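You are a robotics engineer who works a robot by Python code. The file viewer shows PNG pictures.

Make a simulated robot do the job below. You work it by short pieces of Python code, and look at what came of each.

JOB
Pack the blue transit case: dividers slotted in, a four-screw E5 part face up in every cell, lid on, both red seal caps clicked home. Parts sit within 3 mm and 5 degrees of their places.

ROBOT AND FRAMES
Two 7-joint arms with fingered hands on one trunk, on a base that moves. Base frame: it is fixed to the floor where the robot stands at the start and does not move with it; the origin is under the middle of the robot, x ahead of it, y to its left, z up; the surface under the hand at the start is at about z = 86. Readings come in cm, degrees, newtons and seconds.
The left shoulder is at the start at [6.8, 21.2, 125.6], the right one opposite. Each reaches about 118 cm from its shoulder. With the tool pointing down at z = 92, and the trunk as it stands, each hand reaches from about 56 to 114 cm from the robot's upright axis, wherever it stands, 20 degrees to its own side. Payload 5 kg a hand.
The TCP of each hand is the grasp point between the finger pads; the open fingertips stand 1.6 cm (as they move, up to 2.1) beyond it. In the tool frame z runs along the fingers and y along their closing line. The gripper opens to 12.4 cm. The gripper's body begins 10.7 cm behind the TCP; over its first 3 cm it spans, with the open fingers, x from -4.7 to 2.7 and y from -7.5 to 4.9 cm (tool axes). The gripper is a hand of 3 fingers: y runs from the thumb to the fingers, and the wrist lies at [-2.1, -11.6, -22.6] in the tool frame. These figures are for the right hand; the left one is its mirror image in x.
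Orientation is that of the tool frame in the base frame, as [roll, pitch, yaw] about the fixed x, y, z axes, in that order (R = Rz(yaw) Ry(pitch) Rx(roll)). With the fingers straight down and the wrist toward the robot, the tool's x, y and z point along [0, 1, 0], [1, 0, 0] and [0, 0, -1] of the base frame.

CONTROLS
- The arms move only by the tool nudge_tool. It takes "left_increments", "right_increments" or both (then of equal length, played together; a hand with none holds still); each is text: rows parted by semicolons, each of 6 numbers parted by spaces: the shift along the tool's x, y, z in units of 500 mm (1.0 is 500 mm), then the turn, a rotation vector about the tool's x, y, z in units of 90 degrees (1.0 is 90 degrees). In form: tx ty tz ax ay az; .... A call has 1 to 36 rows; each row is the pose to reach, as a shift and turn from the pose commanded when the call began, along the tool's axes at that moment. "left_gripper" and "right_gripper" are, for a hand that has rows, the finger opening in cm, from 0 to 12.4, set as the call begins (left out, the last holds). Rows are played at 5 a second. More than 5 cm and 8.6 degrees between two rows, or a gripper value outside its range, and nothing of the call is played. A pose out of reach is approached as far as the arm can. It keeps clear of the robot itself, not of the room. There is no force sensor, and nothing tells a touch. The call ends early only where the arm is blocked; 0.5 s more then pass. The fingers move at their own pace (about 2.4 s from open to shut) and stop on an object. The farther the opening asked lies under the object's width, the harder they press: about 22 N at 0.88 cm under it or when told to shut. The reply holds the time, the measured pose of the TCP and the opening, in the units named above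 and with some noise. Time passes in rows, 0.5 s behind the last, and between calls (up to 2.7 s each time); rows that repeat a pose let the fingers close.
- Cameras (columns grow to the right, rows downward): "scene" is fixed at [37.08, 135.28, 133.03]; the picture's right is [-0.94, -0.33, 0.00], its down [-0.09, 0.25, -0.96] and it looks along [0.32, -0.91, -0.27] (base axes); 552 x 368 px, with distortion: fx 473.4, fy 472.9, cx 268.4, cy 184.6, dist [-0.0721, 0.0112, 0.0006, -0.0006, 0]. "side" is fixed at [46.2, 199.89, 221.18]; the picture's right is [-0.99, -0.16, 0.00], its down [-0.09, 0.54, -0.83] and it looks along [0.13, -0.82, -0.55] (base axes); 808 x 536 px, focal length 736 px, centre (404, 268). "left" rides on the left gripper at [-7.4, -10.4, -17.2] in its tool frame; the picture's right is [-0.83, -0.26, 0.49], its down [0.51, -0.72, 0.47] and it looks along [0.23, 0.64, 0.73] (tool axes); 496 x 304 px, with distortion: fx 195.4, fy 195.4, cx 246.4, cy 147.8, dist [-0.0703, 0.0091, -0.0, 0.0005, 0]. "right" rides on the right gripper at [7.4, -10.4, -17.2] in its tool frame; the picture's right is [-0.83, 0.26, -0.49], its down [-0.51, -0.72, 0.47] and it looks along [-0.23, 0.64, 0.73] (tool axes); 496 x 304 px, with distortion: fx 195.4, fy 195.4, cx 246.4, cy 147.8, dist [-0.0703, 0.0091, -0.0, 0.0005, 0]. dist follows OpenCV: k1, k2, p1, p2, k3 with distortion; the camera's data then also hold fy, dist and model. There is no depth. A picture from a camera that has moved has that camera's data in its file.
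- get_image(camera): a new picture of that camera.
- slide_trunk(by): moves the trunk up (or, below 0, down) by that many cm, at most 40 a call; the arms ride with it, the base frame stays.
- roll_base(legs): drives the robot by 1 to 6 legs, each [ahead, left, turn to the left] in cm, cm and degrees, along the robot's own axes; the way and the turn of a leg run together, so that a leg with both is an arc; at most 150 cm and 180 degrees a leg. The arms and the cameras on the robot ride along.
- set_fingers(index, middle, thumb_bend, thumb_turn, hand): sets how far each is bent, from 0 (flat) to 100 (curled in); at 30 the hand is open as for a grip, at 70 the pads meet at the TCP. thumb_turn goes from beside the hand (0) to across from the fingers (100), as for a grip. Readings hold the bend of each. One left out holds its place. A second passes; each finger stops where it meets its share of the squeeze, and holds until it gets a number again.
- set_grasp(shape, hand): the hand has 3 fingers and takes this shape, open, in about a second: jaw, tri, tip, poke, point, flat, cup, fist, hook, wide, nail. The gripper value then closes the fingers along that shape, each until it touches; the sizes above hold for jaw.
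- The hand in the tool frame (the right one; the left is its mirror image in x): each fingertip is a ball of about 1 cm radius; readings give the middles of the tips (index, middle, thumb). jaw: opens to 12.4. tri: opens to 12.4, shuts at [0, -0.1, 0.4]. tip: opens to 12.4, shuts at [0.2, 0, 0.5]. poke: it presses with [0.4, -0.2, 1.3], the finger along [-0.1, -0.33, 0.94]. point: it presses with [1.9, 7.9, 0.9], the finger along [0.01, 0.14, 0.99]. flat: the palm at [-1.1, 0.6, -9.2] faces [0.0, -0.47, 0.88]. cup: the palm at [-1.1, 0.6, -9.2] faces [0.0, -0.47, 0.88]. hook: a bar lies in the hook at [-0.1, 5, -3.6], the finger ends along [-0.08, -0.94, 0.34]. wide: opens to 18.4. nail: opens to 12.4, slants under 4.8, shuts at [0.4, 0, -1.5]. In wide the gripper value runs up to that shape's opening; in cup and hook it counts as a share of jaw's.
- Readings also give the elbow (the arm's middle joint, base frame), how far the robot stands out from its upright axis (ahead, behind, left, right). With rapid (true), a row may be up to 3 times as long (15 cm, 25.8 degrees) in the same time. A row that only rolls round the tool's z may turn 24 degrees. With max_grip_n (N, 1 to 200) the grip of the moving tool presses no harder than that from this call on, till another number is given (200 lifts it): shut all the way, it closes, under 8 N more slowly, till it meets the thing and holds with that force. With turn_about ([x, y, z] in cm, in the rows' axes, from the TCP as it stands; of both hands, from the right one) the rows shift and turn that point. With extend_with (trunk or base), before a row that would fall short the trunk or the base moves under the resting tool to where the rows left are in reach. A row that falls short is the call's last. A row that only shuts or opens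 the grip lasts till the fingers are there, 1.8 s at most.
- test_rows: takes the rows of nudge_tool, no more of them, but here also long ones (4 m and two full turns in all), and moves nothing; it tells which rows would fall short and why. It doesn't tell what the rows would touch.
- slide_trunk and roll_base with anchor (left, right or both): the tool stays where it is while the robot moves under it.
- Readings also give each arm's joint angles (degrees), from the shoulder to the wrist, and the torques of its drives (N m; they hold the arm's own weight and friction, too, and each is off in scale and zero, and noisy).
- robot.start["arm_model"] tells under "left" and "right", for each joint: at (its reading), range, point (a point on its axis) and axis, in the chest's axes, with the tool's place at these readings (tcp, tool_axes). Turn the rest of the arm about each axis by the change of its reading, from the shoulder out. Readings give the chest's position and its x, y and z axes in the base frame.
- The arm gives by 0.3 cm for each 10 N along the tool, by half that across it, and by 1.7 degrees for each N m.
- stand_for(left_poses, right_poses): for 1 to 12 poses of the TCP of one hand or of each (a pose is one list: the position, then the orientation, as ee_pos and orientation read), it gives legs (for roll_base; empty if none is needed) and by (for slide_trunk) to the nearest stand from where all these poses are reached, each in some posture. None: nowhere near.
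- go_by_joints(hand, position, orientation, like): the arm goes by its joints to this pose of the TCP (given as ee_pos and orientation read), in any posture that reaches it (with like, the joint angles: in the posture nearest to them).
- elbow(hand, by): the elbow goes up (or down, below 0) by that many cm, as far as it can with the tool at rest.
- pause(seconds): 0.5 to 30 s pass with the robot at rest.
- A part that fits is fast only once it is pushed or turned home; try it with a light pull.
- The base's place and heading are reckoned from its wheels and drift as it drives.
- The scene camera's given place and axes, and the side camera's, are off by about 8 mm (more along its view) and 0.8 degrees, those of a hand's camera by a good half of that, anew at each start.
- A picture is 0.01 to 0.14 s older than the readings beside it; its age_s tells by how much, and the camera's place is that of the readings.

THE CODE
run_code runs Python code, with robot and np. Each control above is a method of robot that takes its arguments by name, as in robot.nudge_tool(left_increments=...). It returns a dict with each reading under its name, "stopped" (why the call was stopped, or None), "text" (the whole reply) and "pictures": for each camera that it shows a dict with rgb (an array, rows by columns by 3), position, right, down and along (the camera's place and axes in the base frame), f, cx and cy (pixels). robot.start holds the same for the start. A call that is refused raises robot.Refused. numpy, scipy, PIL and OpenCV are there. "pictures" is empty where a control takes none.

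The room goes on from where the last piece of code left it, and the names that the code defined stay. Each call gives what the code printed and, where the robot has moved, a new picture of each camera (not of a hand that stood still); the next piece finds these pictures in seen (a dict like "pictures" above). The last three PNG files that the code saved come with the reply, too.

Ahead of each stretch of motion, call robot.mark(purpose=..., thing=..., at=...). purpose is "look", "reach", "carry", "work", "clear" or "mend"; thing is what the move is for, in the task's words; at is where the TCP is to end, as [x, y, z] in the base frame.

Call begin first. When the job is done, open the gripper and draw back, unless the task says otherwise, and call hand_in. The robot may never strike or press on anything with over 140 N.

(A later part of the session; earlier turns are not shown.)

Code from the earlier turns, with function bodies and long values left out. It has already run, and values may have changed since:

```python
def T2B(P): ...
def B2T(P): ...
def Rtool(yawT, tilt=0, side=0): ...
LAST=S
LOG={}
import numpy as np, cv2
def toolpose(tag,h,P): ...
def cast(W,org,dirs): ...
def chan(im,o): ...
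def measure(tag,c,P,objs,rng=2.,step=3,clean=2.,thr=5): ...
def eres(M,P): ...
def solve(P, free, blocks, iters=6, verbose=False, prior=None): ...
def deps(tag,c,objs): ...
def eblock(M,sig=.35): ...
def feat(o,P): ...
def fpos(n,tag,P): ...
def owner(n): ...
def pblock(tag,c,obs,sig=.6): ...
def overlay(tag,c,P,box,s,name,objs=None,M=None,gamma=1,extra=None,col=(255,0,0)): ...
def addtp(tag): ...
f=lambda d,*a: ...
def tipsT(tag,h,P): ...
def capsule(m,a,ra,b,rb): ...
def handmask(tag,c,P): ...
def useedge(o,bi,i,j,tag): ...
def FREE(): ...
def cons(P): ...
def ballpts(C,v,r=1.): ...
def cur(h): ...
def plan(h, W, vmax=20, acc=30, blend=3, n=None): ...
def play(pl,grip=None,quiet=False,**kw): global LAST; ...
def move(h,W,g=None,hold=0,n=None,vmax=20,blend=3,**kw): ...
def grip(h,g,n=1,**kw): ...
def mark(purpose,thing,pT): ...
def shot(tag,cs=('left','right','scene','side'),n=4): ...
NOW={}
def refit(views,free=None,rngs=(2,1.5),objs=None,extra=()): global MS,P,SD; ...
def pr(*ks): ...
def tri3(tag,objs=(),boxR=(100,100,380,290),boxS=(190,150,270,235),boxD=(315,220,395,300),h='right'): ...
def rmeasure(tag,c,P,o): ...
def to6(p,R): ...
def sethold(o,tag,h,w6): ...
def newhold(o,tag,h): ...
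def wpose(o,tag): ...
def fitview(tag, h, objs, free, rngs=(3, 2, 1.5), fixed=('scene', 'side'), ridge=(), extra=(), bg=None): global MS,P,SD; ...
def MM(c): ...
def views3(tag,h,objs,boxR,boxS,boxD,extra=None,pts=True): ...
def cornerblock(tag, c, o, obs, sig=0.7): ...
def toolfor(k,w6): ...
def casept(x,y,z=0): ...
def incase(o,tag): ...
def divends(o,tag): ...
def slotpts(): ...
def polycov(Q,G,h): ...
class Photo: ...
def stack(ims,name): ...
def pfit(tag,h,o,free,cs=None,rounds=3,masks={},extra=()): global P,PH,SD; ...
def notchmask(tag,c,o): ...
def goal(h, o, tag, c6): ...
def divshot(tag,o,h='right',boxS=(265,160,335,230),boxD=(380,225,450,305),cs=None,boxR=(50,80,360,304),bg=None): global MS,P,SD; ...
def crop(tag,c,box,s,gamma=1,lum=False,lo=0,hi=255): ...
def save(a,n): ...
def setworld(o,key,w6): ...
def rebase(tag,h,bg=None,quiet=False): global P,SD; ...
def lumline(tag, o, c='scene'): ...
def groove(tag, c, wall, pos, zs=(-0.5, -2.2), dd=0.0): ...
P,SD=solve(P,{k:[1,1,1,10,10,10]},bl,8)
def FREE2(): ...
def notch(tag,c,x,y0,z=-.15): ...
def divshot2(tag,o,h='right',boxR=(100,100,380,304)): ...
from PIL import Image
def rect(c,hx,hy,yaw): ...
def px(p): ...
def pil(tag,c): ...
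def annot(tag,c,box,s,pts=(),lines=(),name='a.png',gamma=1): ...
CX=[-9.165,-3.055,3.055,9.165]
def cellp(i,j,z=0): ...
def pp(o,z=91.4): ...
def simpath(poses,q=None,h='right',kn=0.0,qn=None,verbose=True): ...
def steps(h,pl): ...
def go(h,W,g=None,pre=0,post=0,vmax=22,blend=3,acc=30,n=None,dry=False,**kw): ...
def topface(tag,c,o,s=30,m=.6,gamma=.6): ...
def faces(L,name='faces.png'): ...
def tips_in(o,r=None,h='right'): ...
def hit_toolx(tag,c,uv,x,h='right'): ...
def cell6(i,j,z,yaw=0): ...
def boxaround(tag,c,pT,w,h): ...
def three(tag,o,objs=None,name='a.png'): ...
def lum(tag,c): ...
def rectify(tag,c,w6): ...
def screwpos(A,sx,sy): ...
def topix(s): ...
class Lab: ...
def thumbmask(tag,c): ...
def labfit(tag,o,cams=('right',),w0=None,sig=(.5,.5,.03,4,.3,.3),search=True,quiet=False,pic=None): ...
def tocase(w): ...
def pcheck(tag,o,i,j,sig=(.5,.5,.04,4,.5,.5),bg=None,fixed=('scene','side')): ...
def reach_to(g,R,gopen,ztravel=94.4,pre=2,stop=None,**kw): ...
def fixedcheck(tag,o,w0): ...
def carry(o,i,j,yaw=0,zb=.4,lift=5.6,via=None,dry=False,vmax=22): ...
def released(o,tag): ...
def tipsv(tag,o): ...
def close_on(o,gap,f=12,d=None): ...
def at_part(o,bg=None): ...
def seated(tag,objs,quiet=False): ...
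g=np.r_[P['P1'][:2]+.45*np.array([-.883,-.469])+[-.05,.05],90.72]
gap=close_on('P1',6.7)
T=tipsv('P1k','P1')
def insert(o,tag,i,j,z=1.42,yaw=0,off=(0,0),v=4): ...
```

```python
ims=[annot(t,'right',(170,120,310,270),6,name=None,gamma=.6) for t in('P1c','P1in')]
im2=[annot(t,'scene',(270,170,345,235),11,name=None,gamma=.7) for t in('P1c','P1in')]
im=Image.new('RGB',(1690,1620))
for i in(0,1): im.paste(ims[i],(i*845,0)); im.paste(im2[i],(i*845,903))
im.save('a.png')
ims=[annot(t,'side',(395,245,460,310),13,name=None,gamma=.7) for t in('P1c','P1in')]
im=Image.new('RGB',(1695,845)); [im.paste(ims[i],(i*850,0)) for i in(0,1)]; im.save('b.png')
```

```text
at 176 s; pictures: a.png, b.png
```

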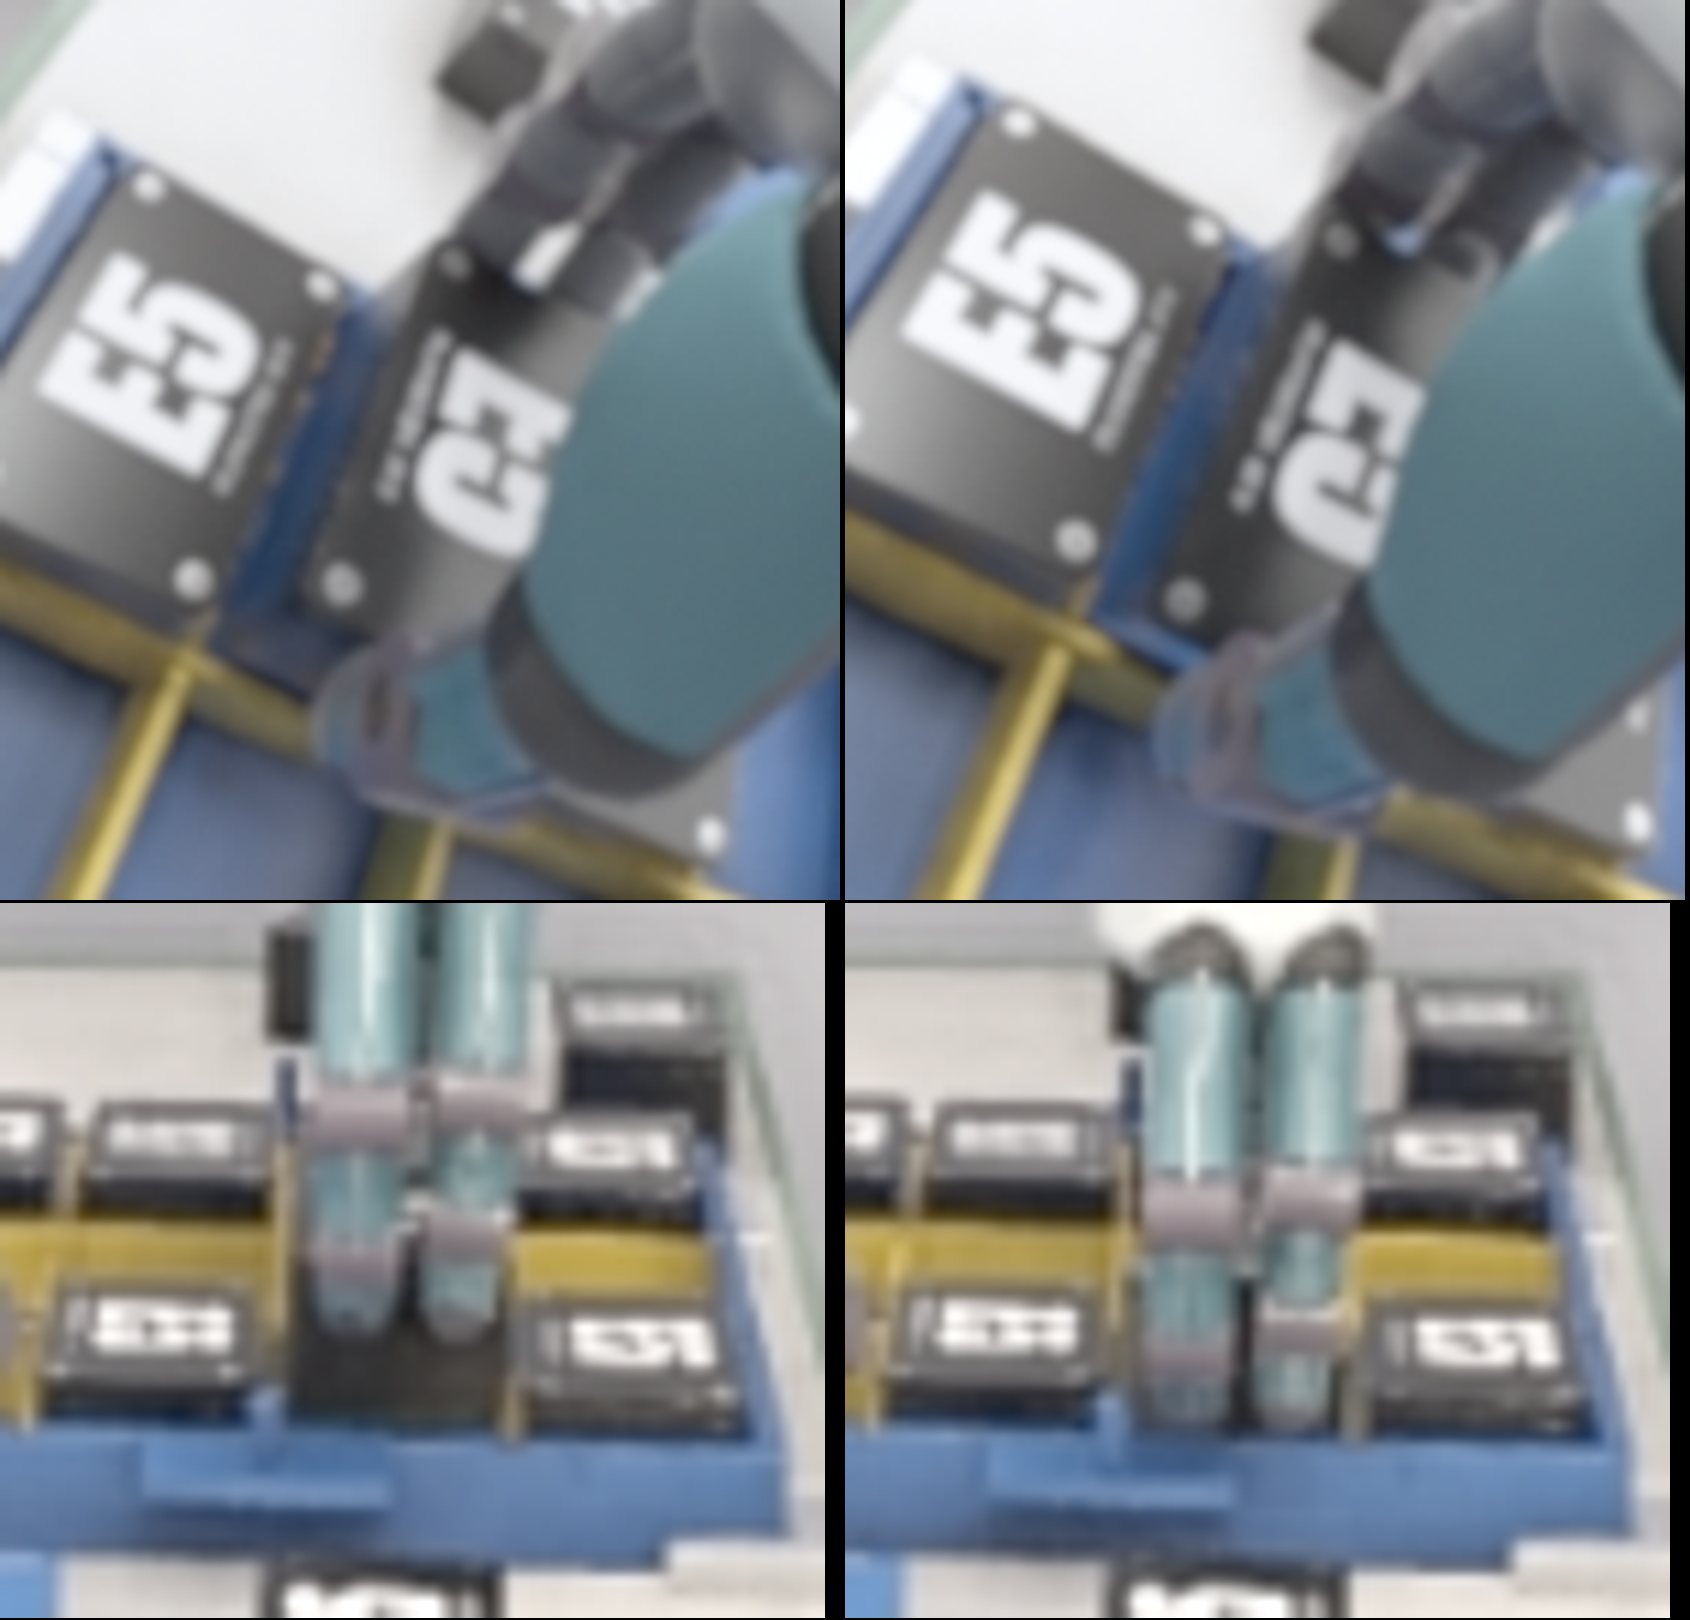

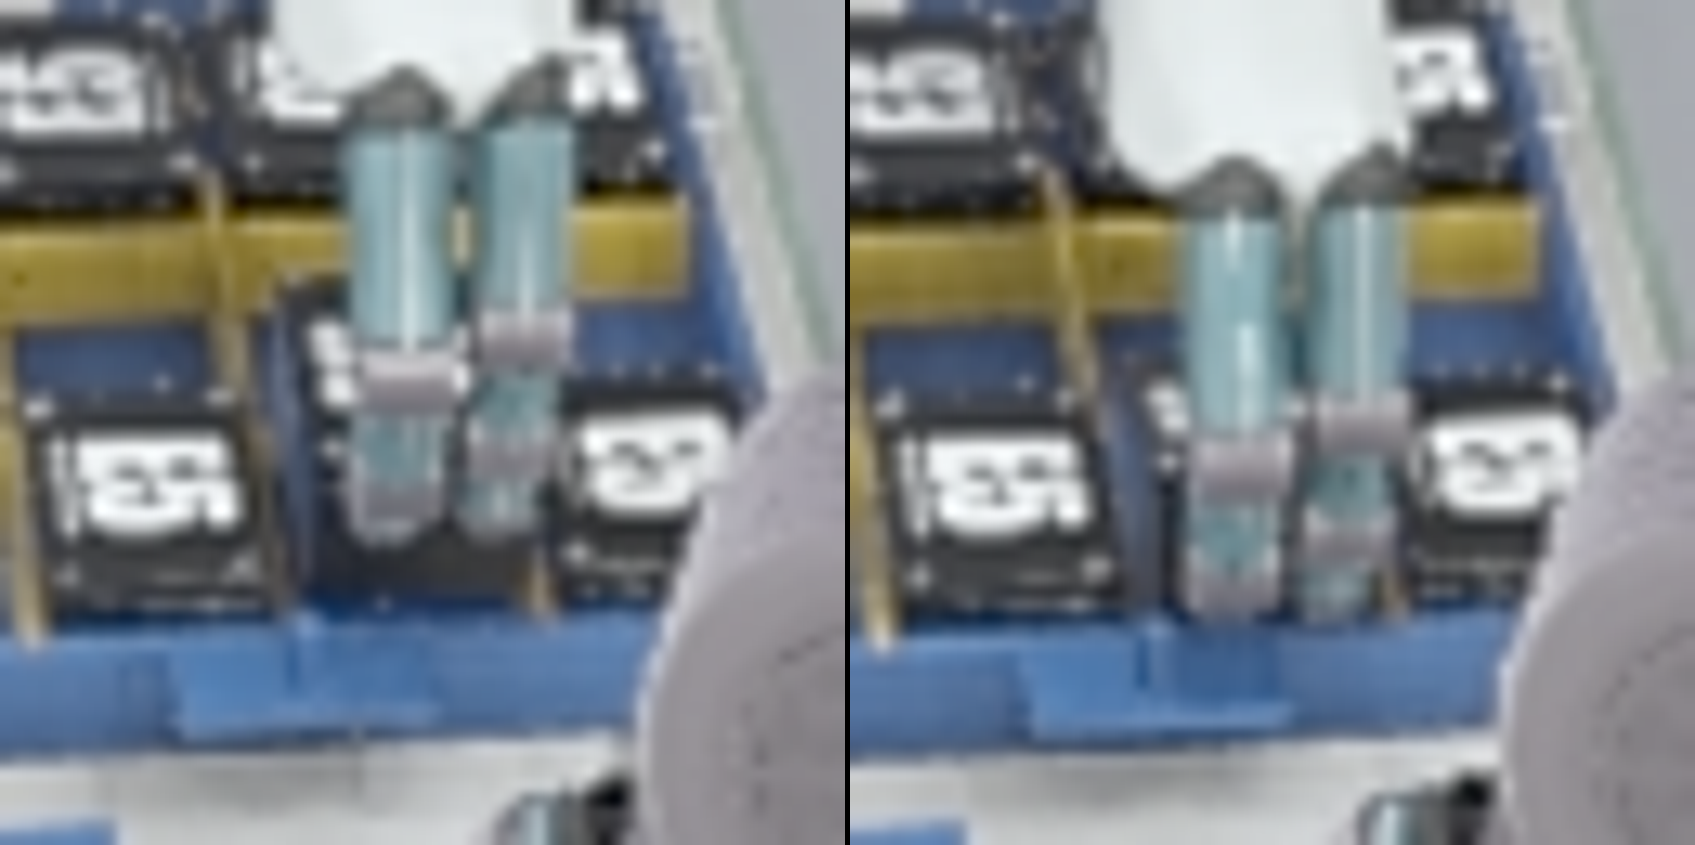

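```python
res=[]
for z in(1.8,2.6,3.4,4.0):
    for rx in(0,8):
        w0=cell6(1,1,z); w0[4]=rx
        best=min(((np.abs(Lab('P1in','right',w0+[dx,dy,0,0,0,0],1).res(w0+[dx,dy,0,0,0,0])).mean(),dx,dy) for dx in(-.9,-.6,-.3,0,.3,.6) for dy in(-1.2,-.9,-.6,-.3,0,.3,.6)))
        w=labfit('P1in','P1',w0=w0+[best[1],best[2],0,0,0,0],sig=(1,1,1,6,8,8),search=False,quiet=True); L=Lab('P1in','right',w,1); L.reweight(w); res.append((L.rms,w)); print(z,rx,round(L.rms,1),tocase(w),L.co[:5].round())
w=min(res,key=lambda r:r[0])[1]; Image.fromarray(Lab('P1in','right',w,1).pic(w)).save('b.png')
sethold('P1','P1in','right',w); three('P1in','P1')
```

```text
1.8 0 6.9 [-2.78  8.32  2.9  -0.98 13.87 -2.01] [132.  64.   0.   0.  47.]
1.8 8 6.9 [-2.77  8.33  2.89 -0.92 14.11 -2.06] [132.  64.   0.   0.  47.]
2.6 0 7.0 [-2.79  8.3   2.92 -1.   13.71 -1.94] [132.  64.   0.   0.  47.]
2.6 8 6.9 [-2.78  8.31  2.9  -0.96 13.93 -2.  ] [132.  64.   0.   0.  47.]
3.4 0 7.0 [-2.8   8.29  2.94 -1.04 13.53 -1.88] [132.  64.   0.   0.  47.]
3.4 8 7.0 [-2.79  8.3   2.93 -0.98 13.72 -1.9 ] [132.  64.   0.   0.  47.]
4.0 0 7.0 [-2.8   8.28  2.96 -1.05 13.41 -1.8 ] [132.  64.   0.   0.  48.]
4.0 8 7.0 [-2.8   8.29  2.94 -0.99 13.63 -1.8 ] [132.  64.   0.   0.  49.]
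at 176 s; pictures: b.png, a.png
```

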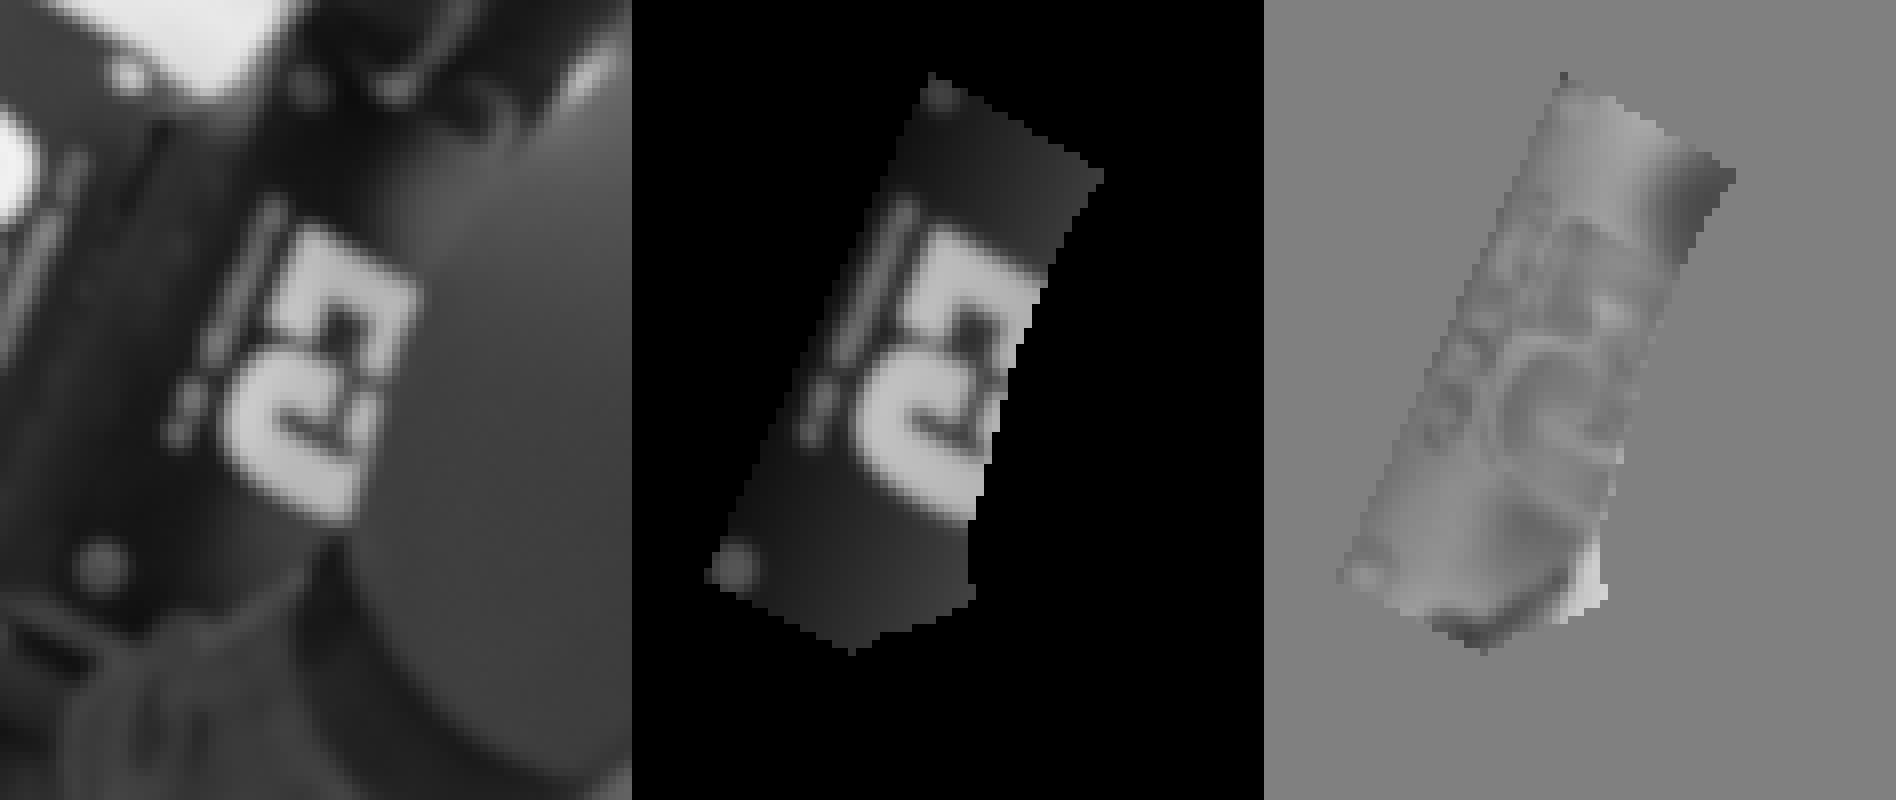

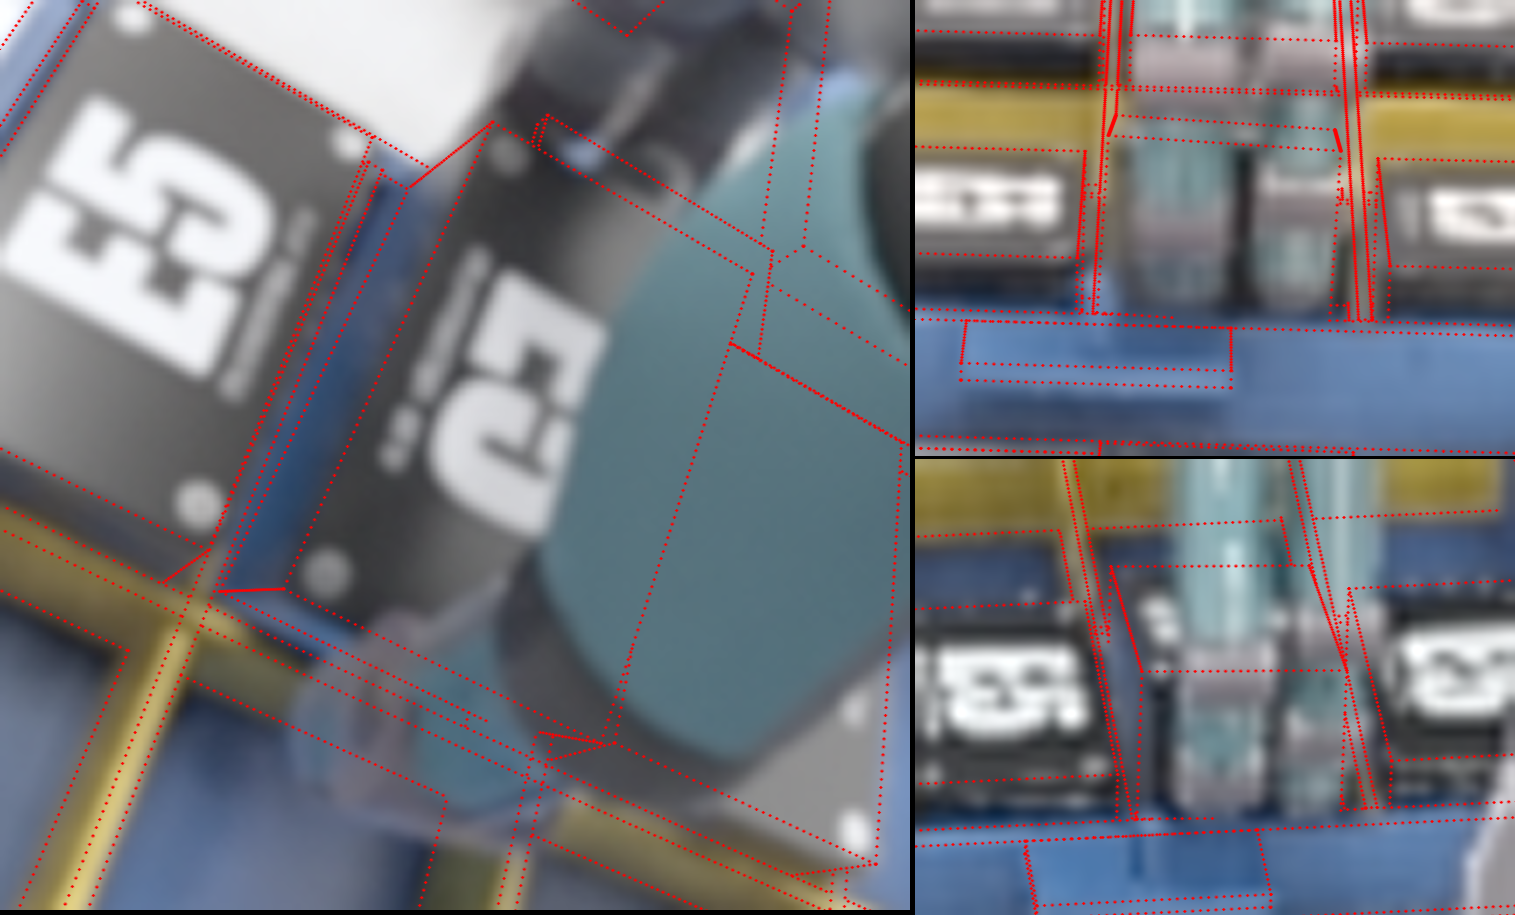

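```python
print(tipsv('P1in','P1').tolist(), P[NOW['P1']])
w6=np.array([60.3,9.6,90.87+.1,-.2,0,0])
pT,RT=toolfor(NOW['P1'],w6); print(pT, B2T(RT.as_matrix()[:,2]), B2T(RT.as_matrix()[:,1]))
p0,R0=cur('right')
_=simpath([('up',p0+[0,0,4.8],R0),('over',pT+[0,0,5.7],RT),('down',pT,RT)])
```

```text
[[-1.61, 4.7, -2.49], [0.9, 4.7, -2.57], [-0.56, -4.91, -0.34]] [ -0.46  -0.55   1.   -90.99  12.24  -2.85]
[59.69  9.83 89.93] [-0.05 -0.21 -0.98] [-0.02  0.98 -0.21]
up [ 76.  64. -51. 115. 104. -73. -47.] err 0.0 elbow [ 37. -45. 112.] min v -45 wrist [ 70. -16. 118.]
over [ 84.  48. -61. 128.  86. -83. -16.] err 0.0 elbow [ 47. -37. 109.] min v -45 wrist [ 63.   3. 120.]
down [ 80.  48. -64. 126.  81. -79. -19.] err 0.0 elbow [ 46. -37. 107.] min v -37 wrist [ 63.   3. 114.]
at 176 s; pictures: none, as the robot has not moved
```

```python
mark('mend','E5 part',pT)
go('right',[(p0+[0,0,1.2],R0,4),(p0+[0,0,5.2],R0),(np.r_[pT[:2],96.0],RT),(pT+[0,0,1.6],RT,8),(pT+[0,0,.7],RT,4)],blend=1.0,vmax=16)
shot('P1m')
w=labfit('P1m','P1',sig=(1,1,1,6,8,8),search=True,pic='b.png'); sethold('P1','P1m','right',w); print(tipsv('P1m','P1').tolist(), P[NOW['P1']])
three('P1m','P1')
```

```text
rows 13 [3.1 2.6]
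t 179.2 stopped None chest [9.98, 20.82, 126.4]
right T [59.67  9.68 90.77] ori [-168.0, -3.1, -164.8] gap 7.97 dcmd [-0.02 -0.15  0.14] [0.2  0.06 0.02]
   q [80.5, 48.3, -63.7, 126.5, 81.5, -79.3, -18.5] elbow [ 46. -37. 107.] tips [[0.87, 4.7, 0.52], [-1.58, 4.82, 0.43], [0.04, -5.17, 0.4]] tq [29.29, 7.62, 16.03, 6.92, 0.46, 1.09, 0.08]
P1m P1 flip 1 [60.27  9.45 91.79 -0.09 -0.83  0.74] sd [0.04 0.04 0.11 0.33 1.01 1.05] rms [np.float64(7.7)] screws [76.  0.  0. 64.]
[[-1.56, 4.7, -2.43], [0.89, 4.87, -2.46], [-0.54, -4.94, -0.43]] [ -0.41  -0.54   1.   -90.86  11.22  -2.16]
at 179 s; pictures: scene, right, side, b.png, a.png
```

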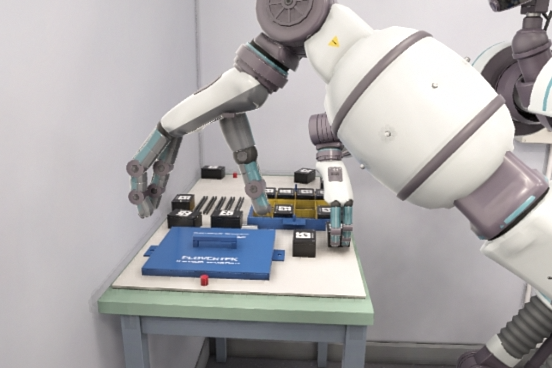

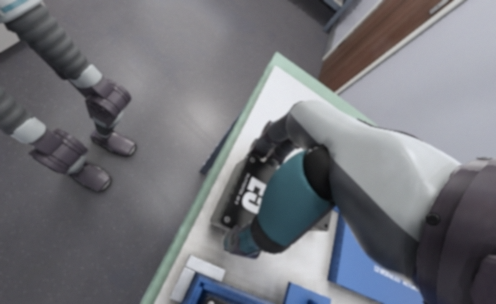

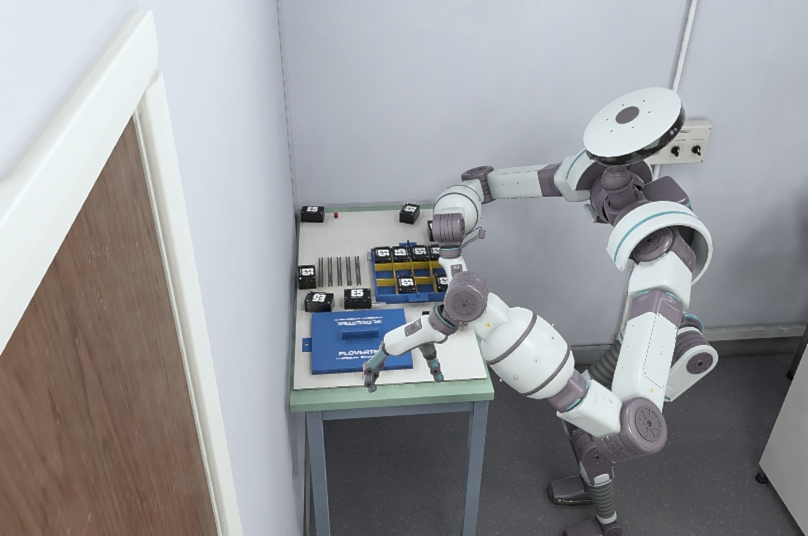

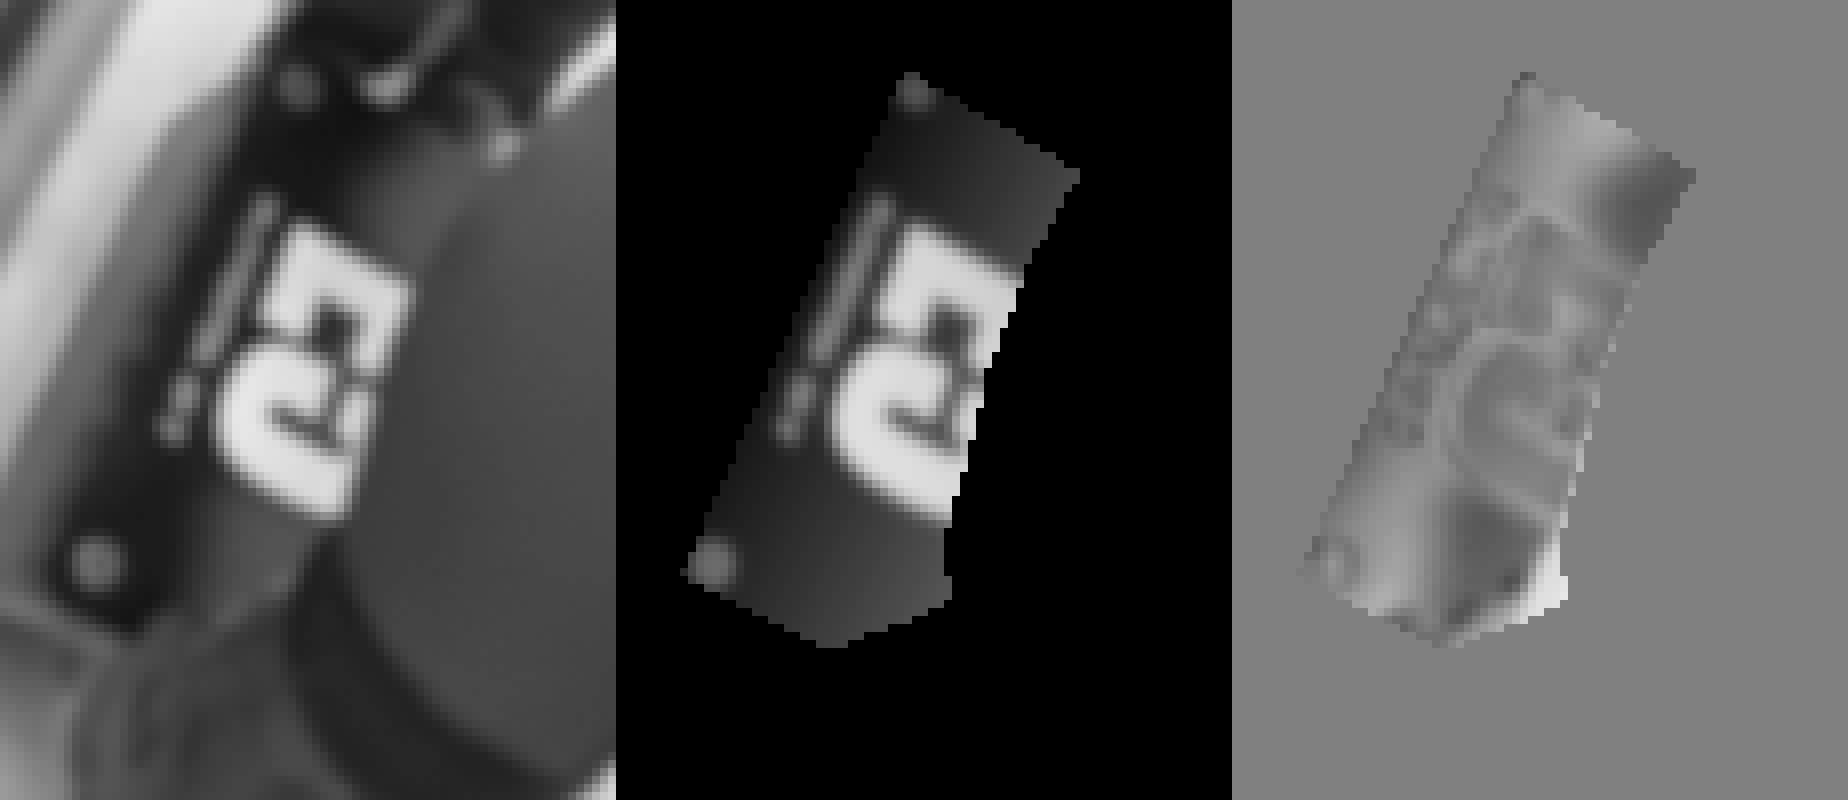

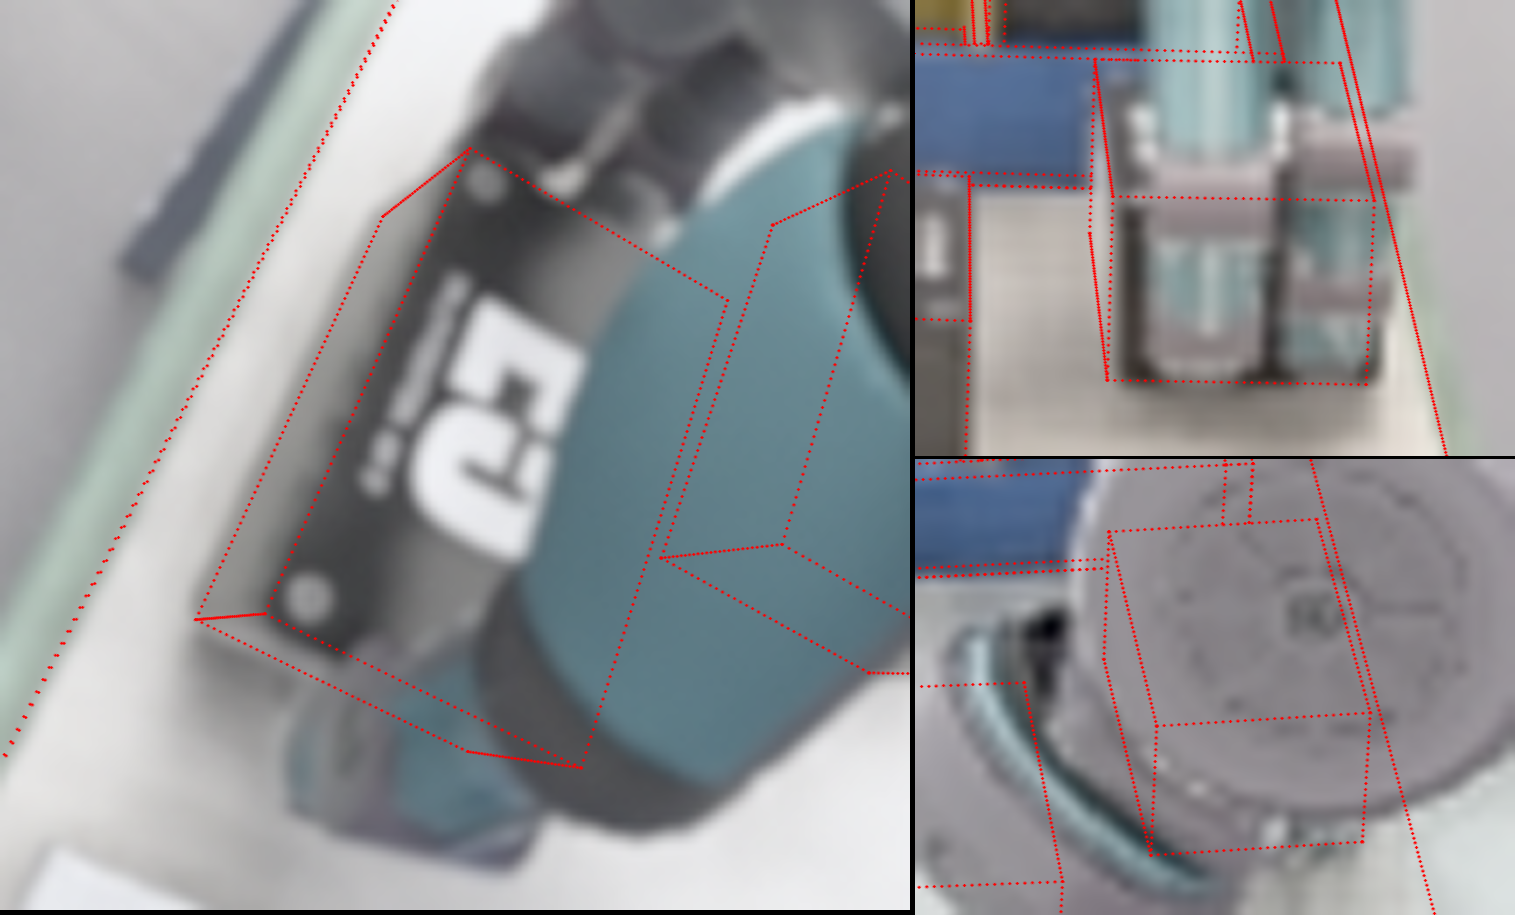

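```python
p0,R0=cur('right')
go('right',[(p0-[0,0,.88],R0)],vmax=2.5)
shot('P1m2'); w=labfit('P1m2','P1',sig=(.5,.5,.1,3,1,1),search=False)
P['P1']=np.array([w[0]-.1,w[1],90.87,w[3],0,0]); NOW['P1']='P1'
g=np.r_[P['P1'][:2]+[-.4,.1],90.8]
p0,R0=cur('right')
go('right',[(g+[0,0,.1],Rtool(90+w[3],-.7))],g=9.2,pre=2,vmax=5,n=5)
at_part('P1')
```

```text
rows 2 [0.4 0. ]
t 179.8 stopped None chest [9.98, 20.82, 126.4]
right T [59.82  9.71 89.83] ori [-167.9, -3.1, -164.9] gap 7.97 dcmd [ 0.13 -0.12  0.08] [ 0.1   0.06 -0.07]
   q [79.9, 48.2, -64.1, 126.2, 80.6, -78.8, -18.8] elbow [ 46. -37. 106.] tips [[0.87, 4.7, 0.52], [-1.58, 4.82, 0.43], [0.04, -5.17, 0.4]] tq [28.46, 7.31, 15.47, 6.77, 0.38, 1.3, 0.13]
P1m2 P1 flip 1 [60.32  9.52 90.91 -0.23 -0.99  0.39] sd [0.02 0.02 0.06 0.27 0.62 0.71] rms [np.float64(7.8)] screws [75.  0.  0. 64.]
rows 11 [0.1 1.6]
t 183.3 stopped None chest [9.96, 20.82, 126.4]
right T [59.83  9.66 90.97] ori [179.4, -0.1, -165.6] gap 9.31 dcmd [0.01 0.04 0.07] [-0.1   0.1  -0.07]
   q [73.8, 54.6, -58.4, 128.3, 85.0, -66.1, -26.1] elbow [ 41. -40. 107.] tips [[0.93, 5.44, 0.5], [-1.61, 5.53, 0.45], [-0.03, -5.8, 0.4]] tq [25.19, 11.74, 16.06, 6.41, 0.43, 1.64, 0.06]
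P1g2 P1 flip 1 [59.65 10.43 90.87 -0.83 -0.    0.  ] sd [0.12 0.15 0.03 3.43 0.3  0.3 ] rms [np.float64(2.0)] screws [0. 0. 0. 2.]
[[-1.06, 23.17, -0.55], [1.12, 24.48, -0.51], [5.21, 13.8, -0.63]]
at 183 s; pictures: scene, right, side
```

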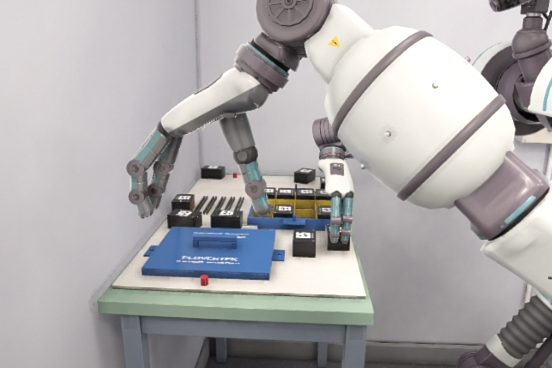

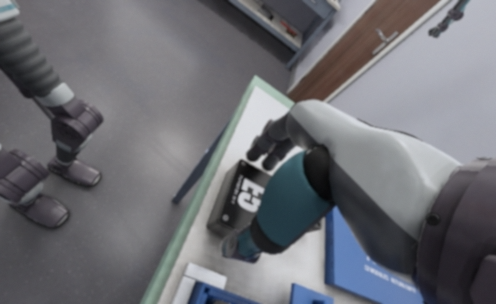

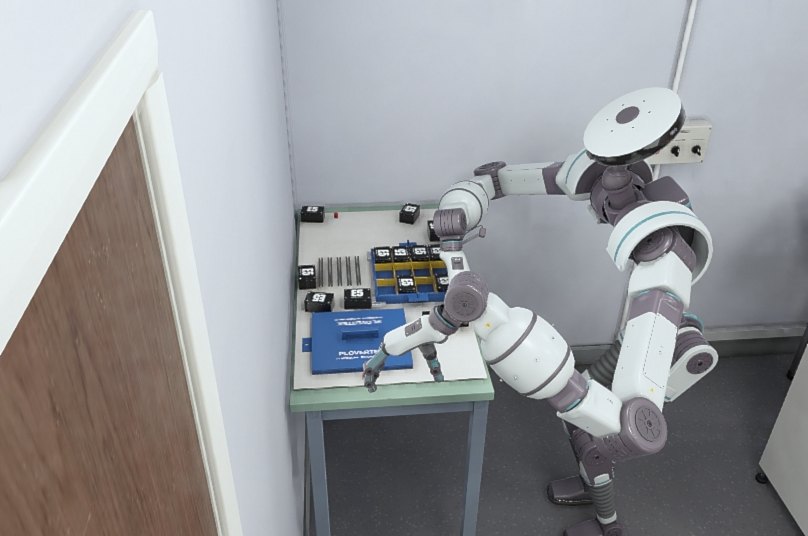

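```python
P['P1']=np.array([60.22,9.52,90.87,-.2,0,0])
t='P1rg'; shot(t); print(toolpose(t,'right',P)[0])
rebase(t,'right',bg=['case','lid','mat'])
w=labfit(t,'P1',sig=(.5,.5,.03,4,.3,.3)); P['P1']=w.copy(); print(tipsv(t,'P1').tolist())
three(t,'P1')
```

```text
[59.81  9.62 91.01]
tp [ 0.    0.08 -0.    0.01  0.01 -0.  ] rms 0.15 tool [59.81  9.7  91.01] off cmd [-0.01  0.08  0.11]
P1rg P1 flip 1 [60.16  9.64 90.86  0.72 -0.07 -0.14] sd [0.01 0.02 0.03 0.25 0.24 0.27] rms [np.float64(8.1)] screws [85. -0.  8. 78.]
[[-1.19, 5.52, -0.28], [1.36, 5.57, -0.24], [-0.44, -5.73, -0.32]]
at 183 s; pictures: a.png
```

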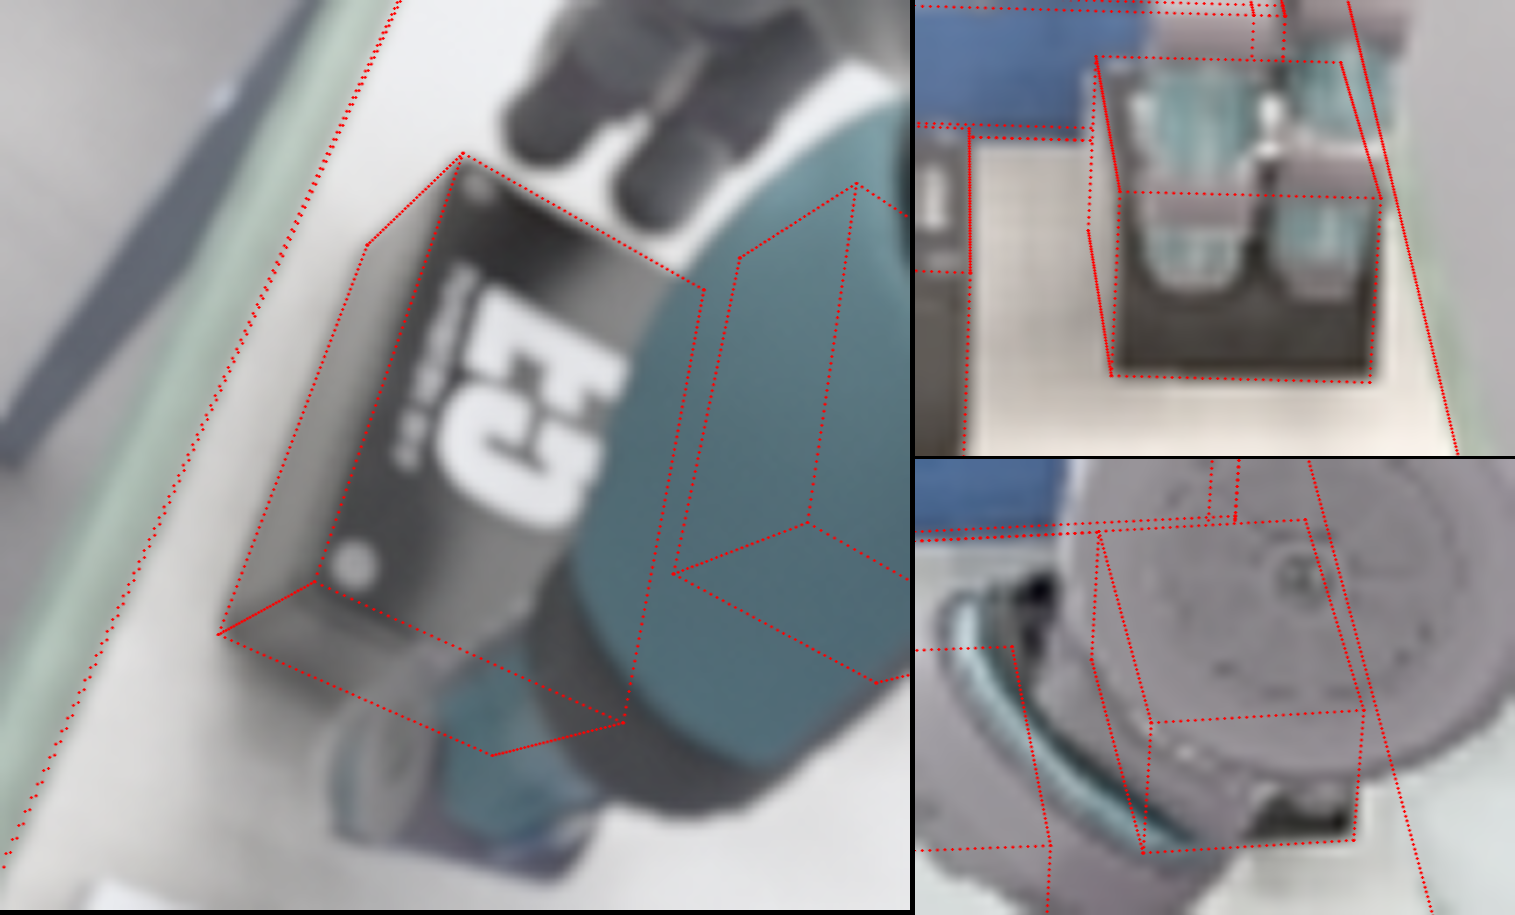

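```python
def close_on(o,gap,f=12,d=None,t=None):
    p0,R0=cur('right')
    if d is None: grip('right',gap,max_grip_n=f)
    else: play({'right':[(T2B(p0+np.array(d)),R0)]*4},{'right':gap},max_grip_n=f)
    t=t or o+'k'; assert t not in LOG; shot(t)
    w0=np.array(P[o]); w=labfit(t,o,w0=w0,sig=(.5,.5,.04,4,.5,.5),search=True); P[o]=w.copy(); sethold(o,t,'right',w)
    T=tipsv(t,o); print('tips',T.tolist(),'hold',P[NOW[o]].round(2)); return LAST['right_finger_gap'],T
P['P1'][2]=90.87; P['P1'][4:]=0
gap,T=close_on('P1',6.7,d=[0,0,-.18],t='P1k2')
assert 7.3<gap<8.15 and T[:,2].max()<-.28
BIAS=np.array([.05,.0,.0])
carry('P1',1,1,yaw=0,lift=5.7,zb=.35)
c=pcheck('P1c2','P1',1,1,fixed=())
seated('P1c2',['P3']); three('P1c2','P1')
```

```text
t 184.5 stopped None chest [9.97, 20.83, 126.4]
right T [59.82  9.62 90.82] ori [179.4, -0.1, -165.6] gap 7.82 dcmd [-0.  -0.   0.1] [-0.1   0.1  -0.07]
   q [73.6, 54.6, -58.5, 128.2, 84.9, -66.0, -26.3] elbow [ 41. -40. 107.] tips [[0.88, 4.66, 0.53], [-1.55, 4.82, 0.5], [0.02, -5.1, 0.41]] tq [25.51, 12.83, 16.21, 6.49, 0.52, 1.52, -0.05]
P1k2 P1 flip 1 [60.16  9.58 90.87  0.62  0.04 -0.3 ] sd [0.02 0.02 0.03 0.25 0.31 0.39] rms [np.float64(8.2)] screws [86.  0.  3. 84.]
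tips [[-1.19, 4.7, -0.5], [1.24, 4.83, -0.49], [-0.48, -5.07, -0.49]] hold [ -0.02  -0.38   0.03 -89.12  -0.6   -0.38]
rows 11 [3.6 0.2]
t 187.0 stopped None chest [9.9, 20.87, 126.45]
right T [67.79 -4.44 94.24] ori [179.5, -0.6, -166.4] gap 7.6 dcmd [ 0.11  0.07 -0.12] [-0.09  0.22 -0.02]
   q [75.3, 63.7, -52.0, 115.3, 101.7, -70.9, -46.2] elbow [ 36. -45. 112.] tips [[0.9, 4.72, 0.56], [-1.55, 4.82, 0.5], [0.02, -5.1, 0.41]] tq [27.44, 17.15, 18.31, 4.69, 0.76, 1.28, 0.13]
tp [ 0.04 -0.04  0.05 -0.08 -0.03 -0.19] rms 0.34 tool [67.83 -4.43 94.3 ] off cmd [ 0.14  0.08 -0.06]
P1c2 P1 flip 1 [68.2  -4.48 94.33 -0.69 -0.21  0.04] sd [0.02 0.02 0.04 0.26 0.32 0.41] rms [np.float64(7.9)] screws [90.  0.  0. 66.]
top off cell [0.19 0.06] bottom off [0.19 0.05] z top 4.31 bottom 0.29 ang [-0.5 -0.2  0. ]

   P3 (0, 1) off [0.16 0.07] yaw 0.2 px 2492 rms 7.4
at 187 s; pictures: scene, right, side, a.png
```

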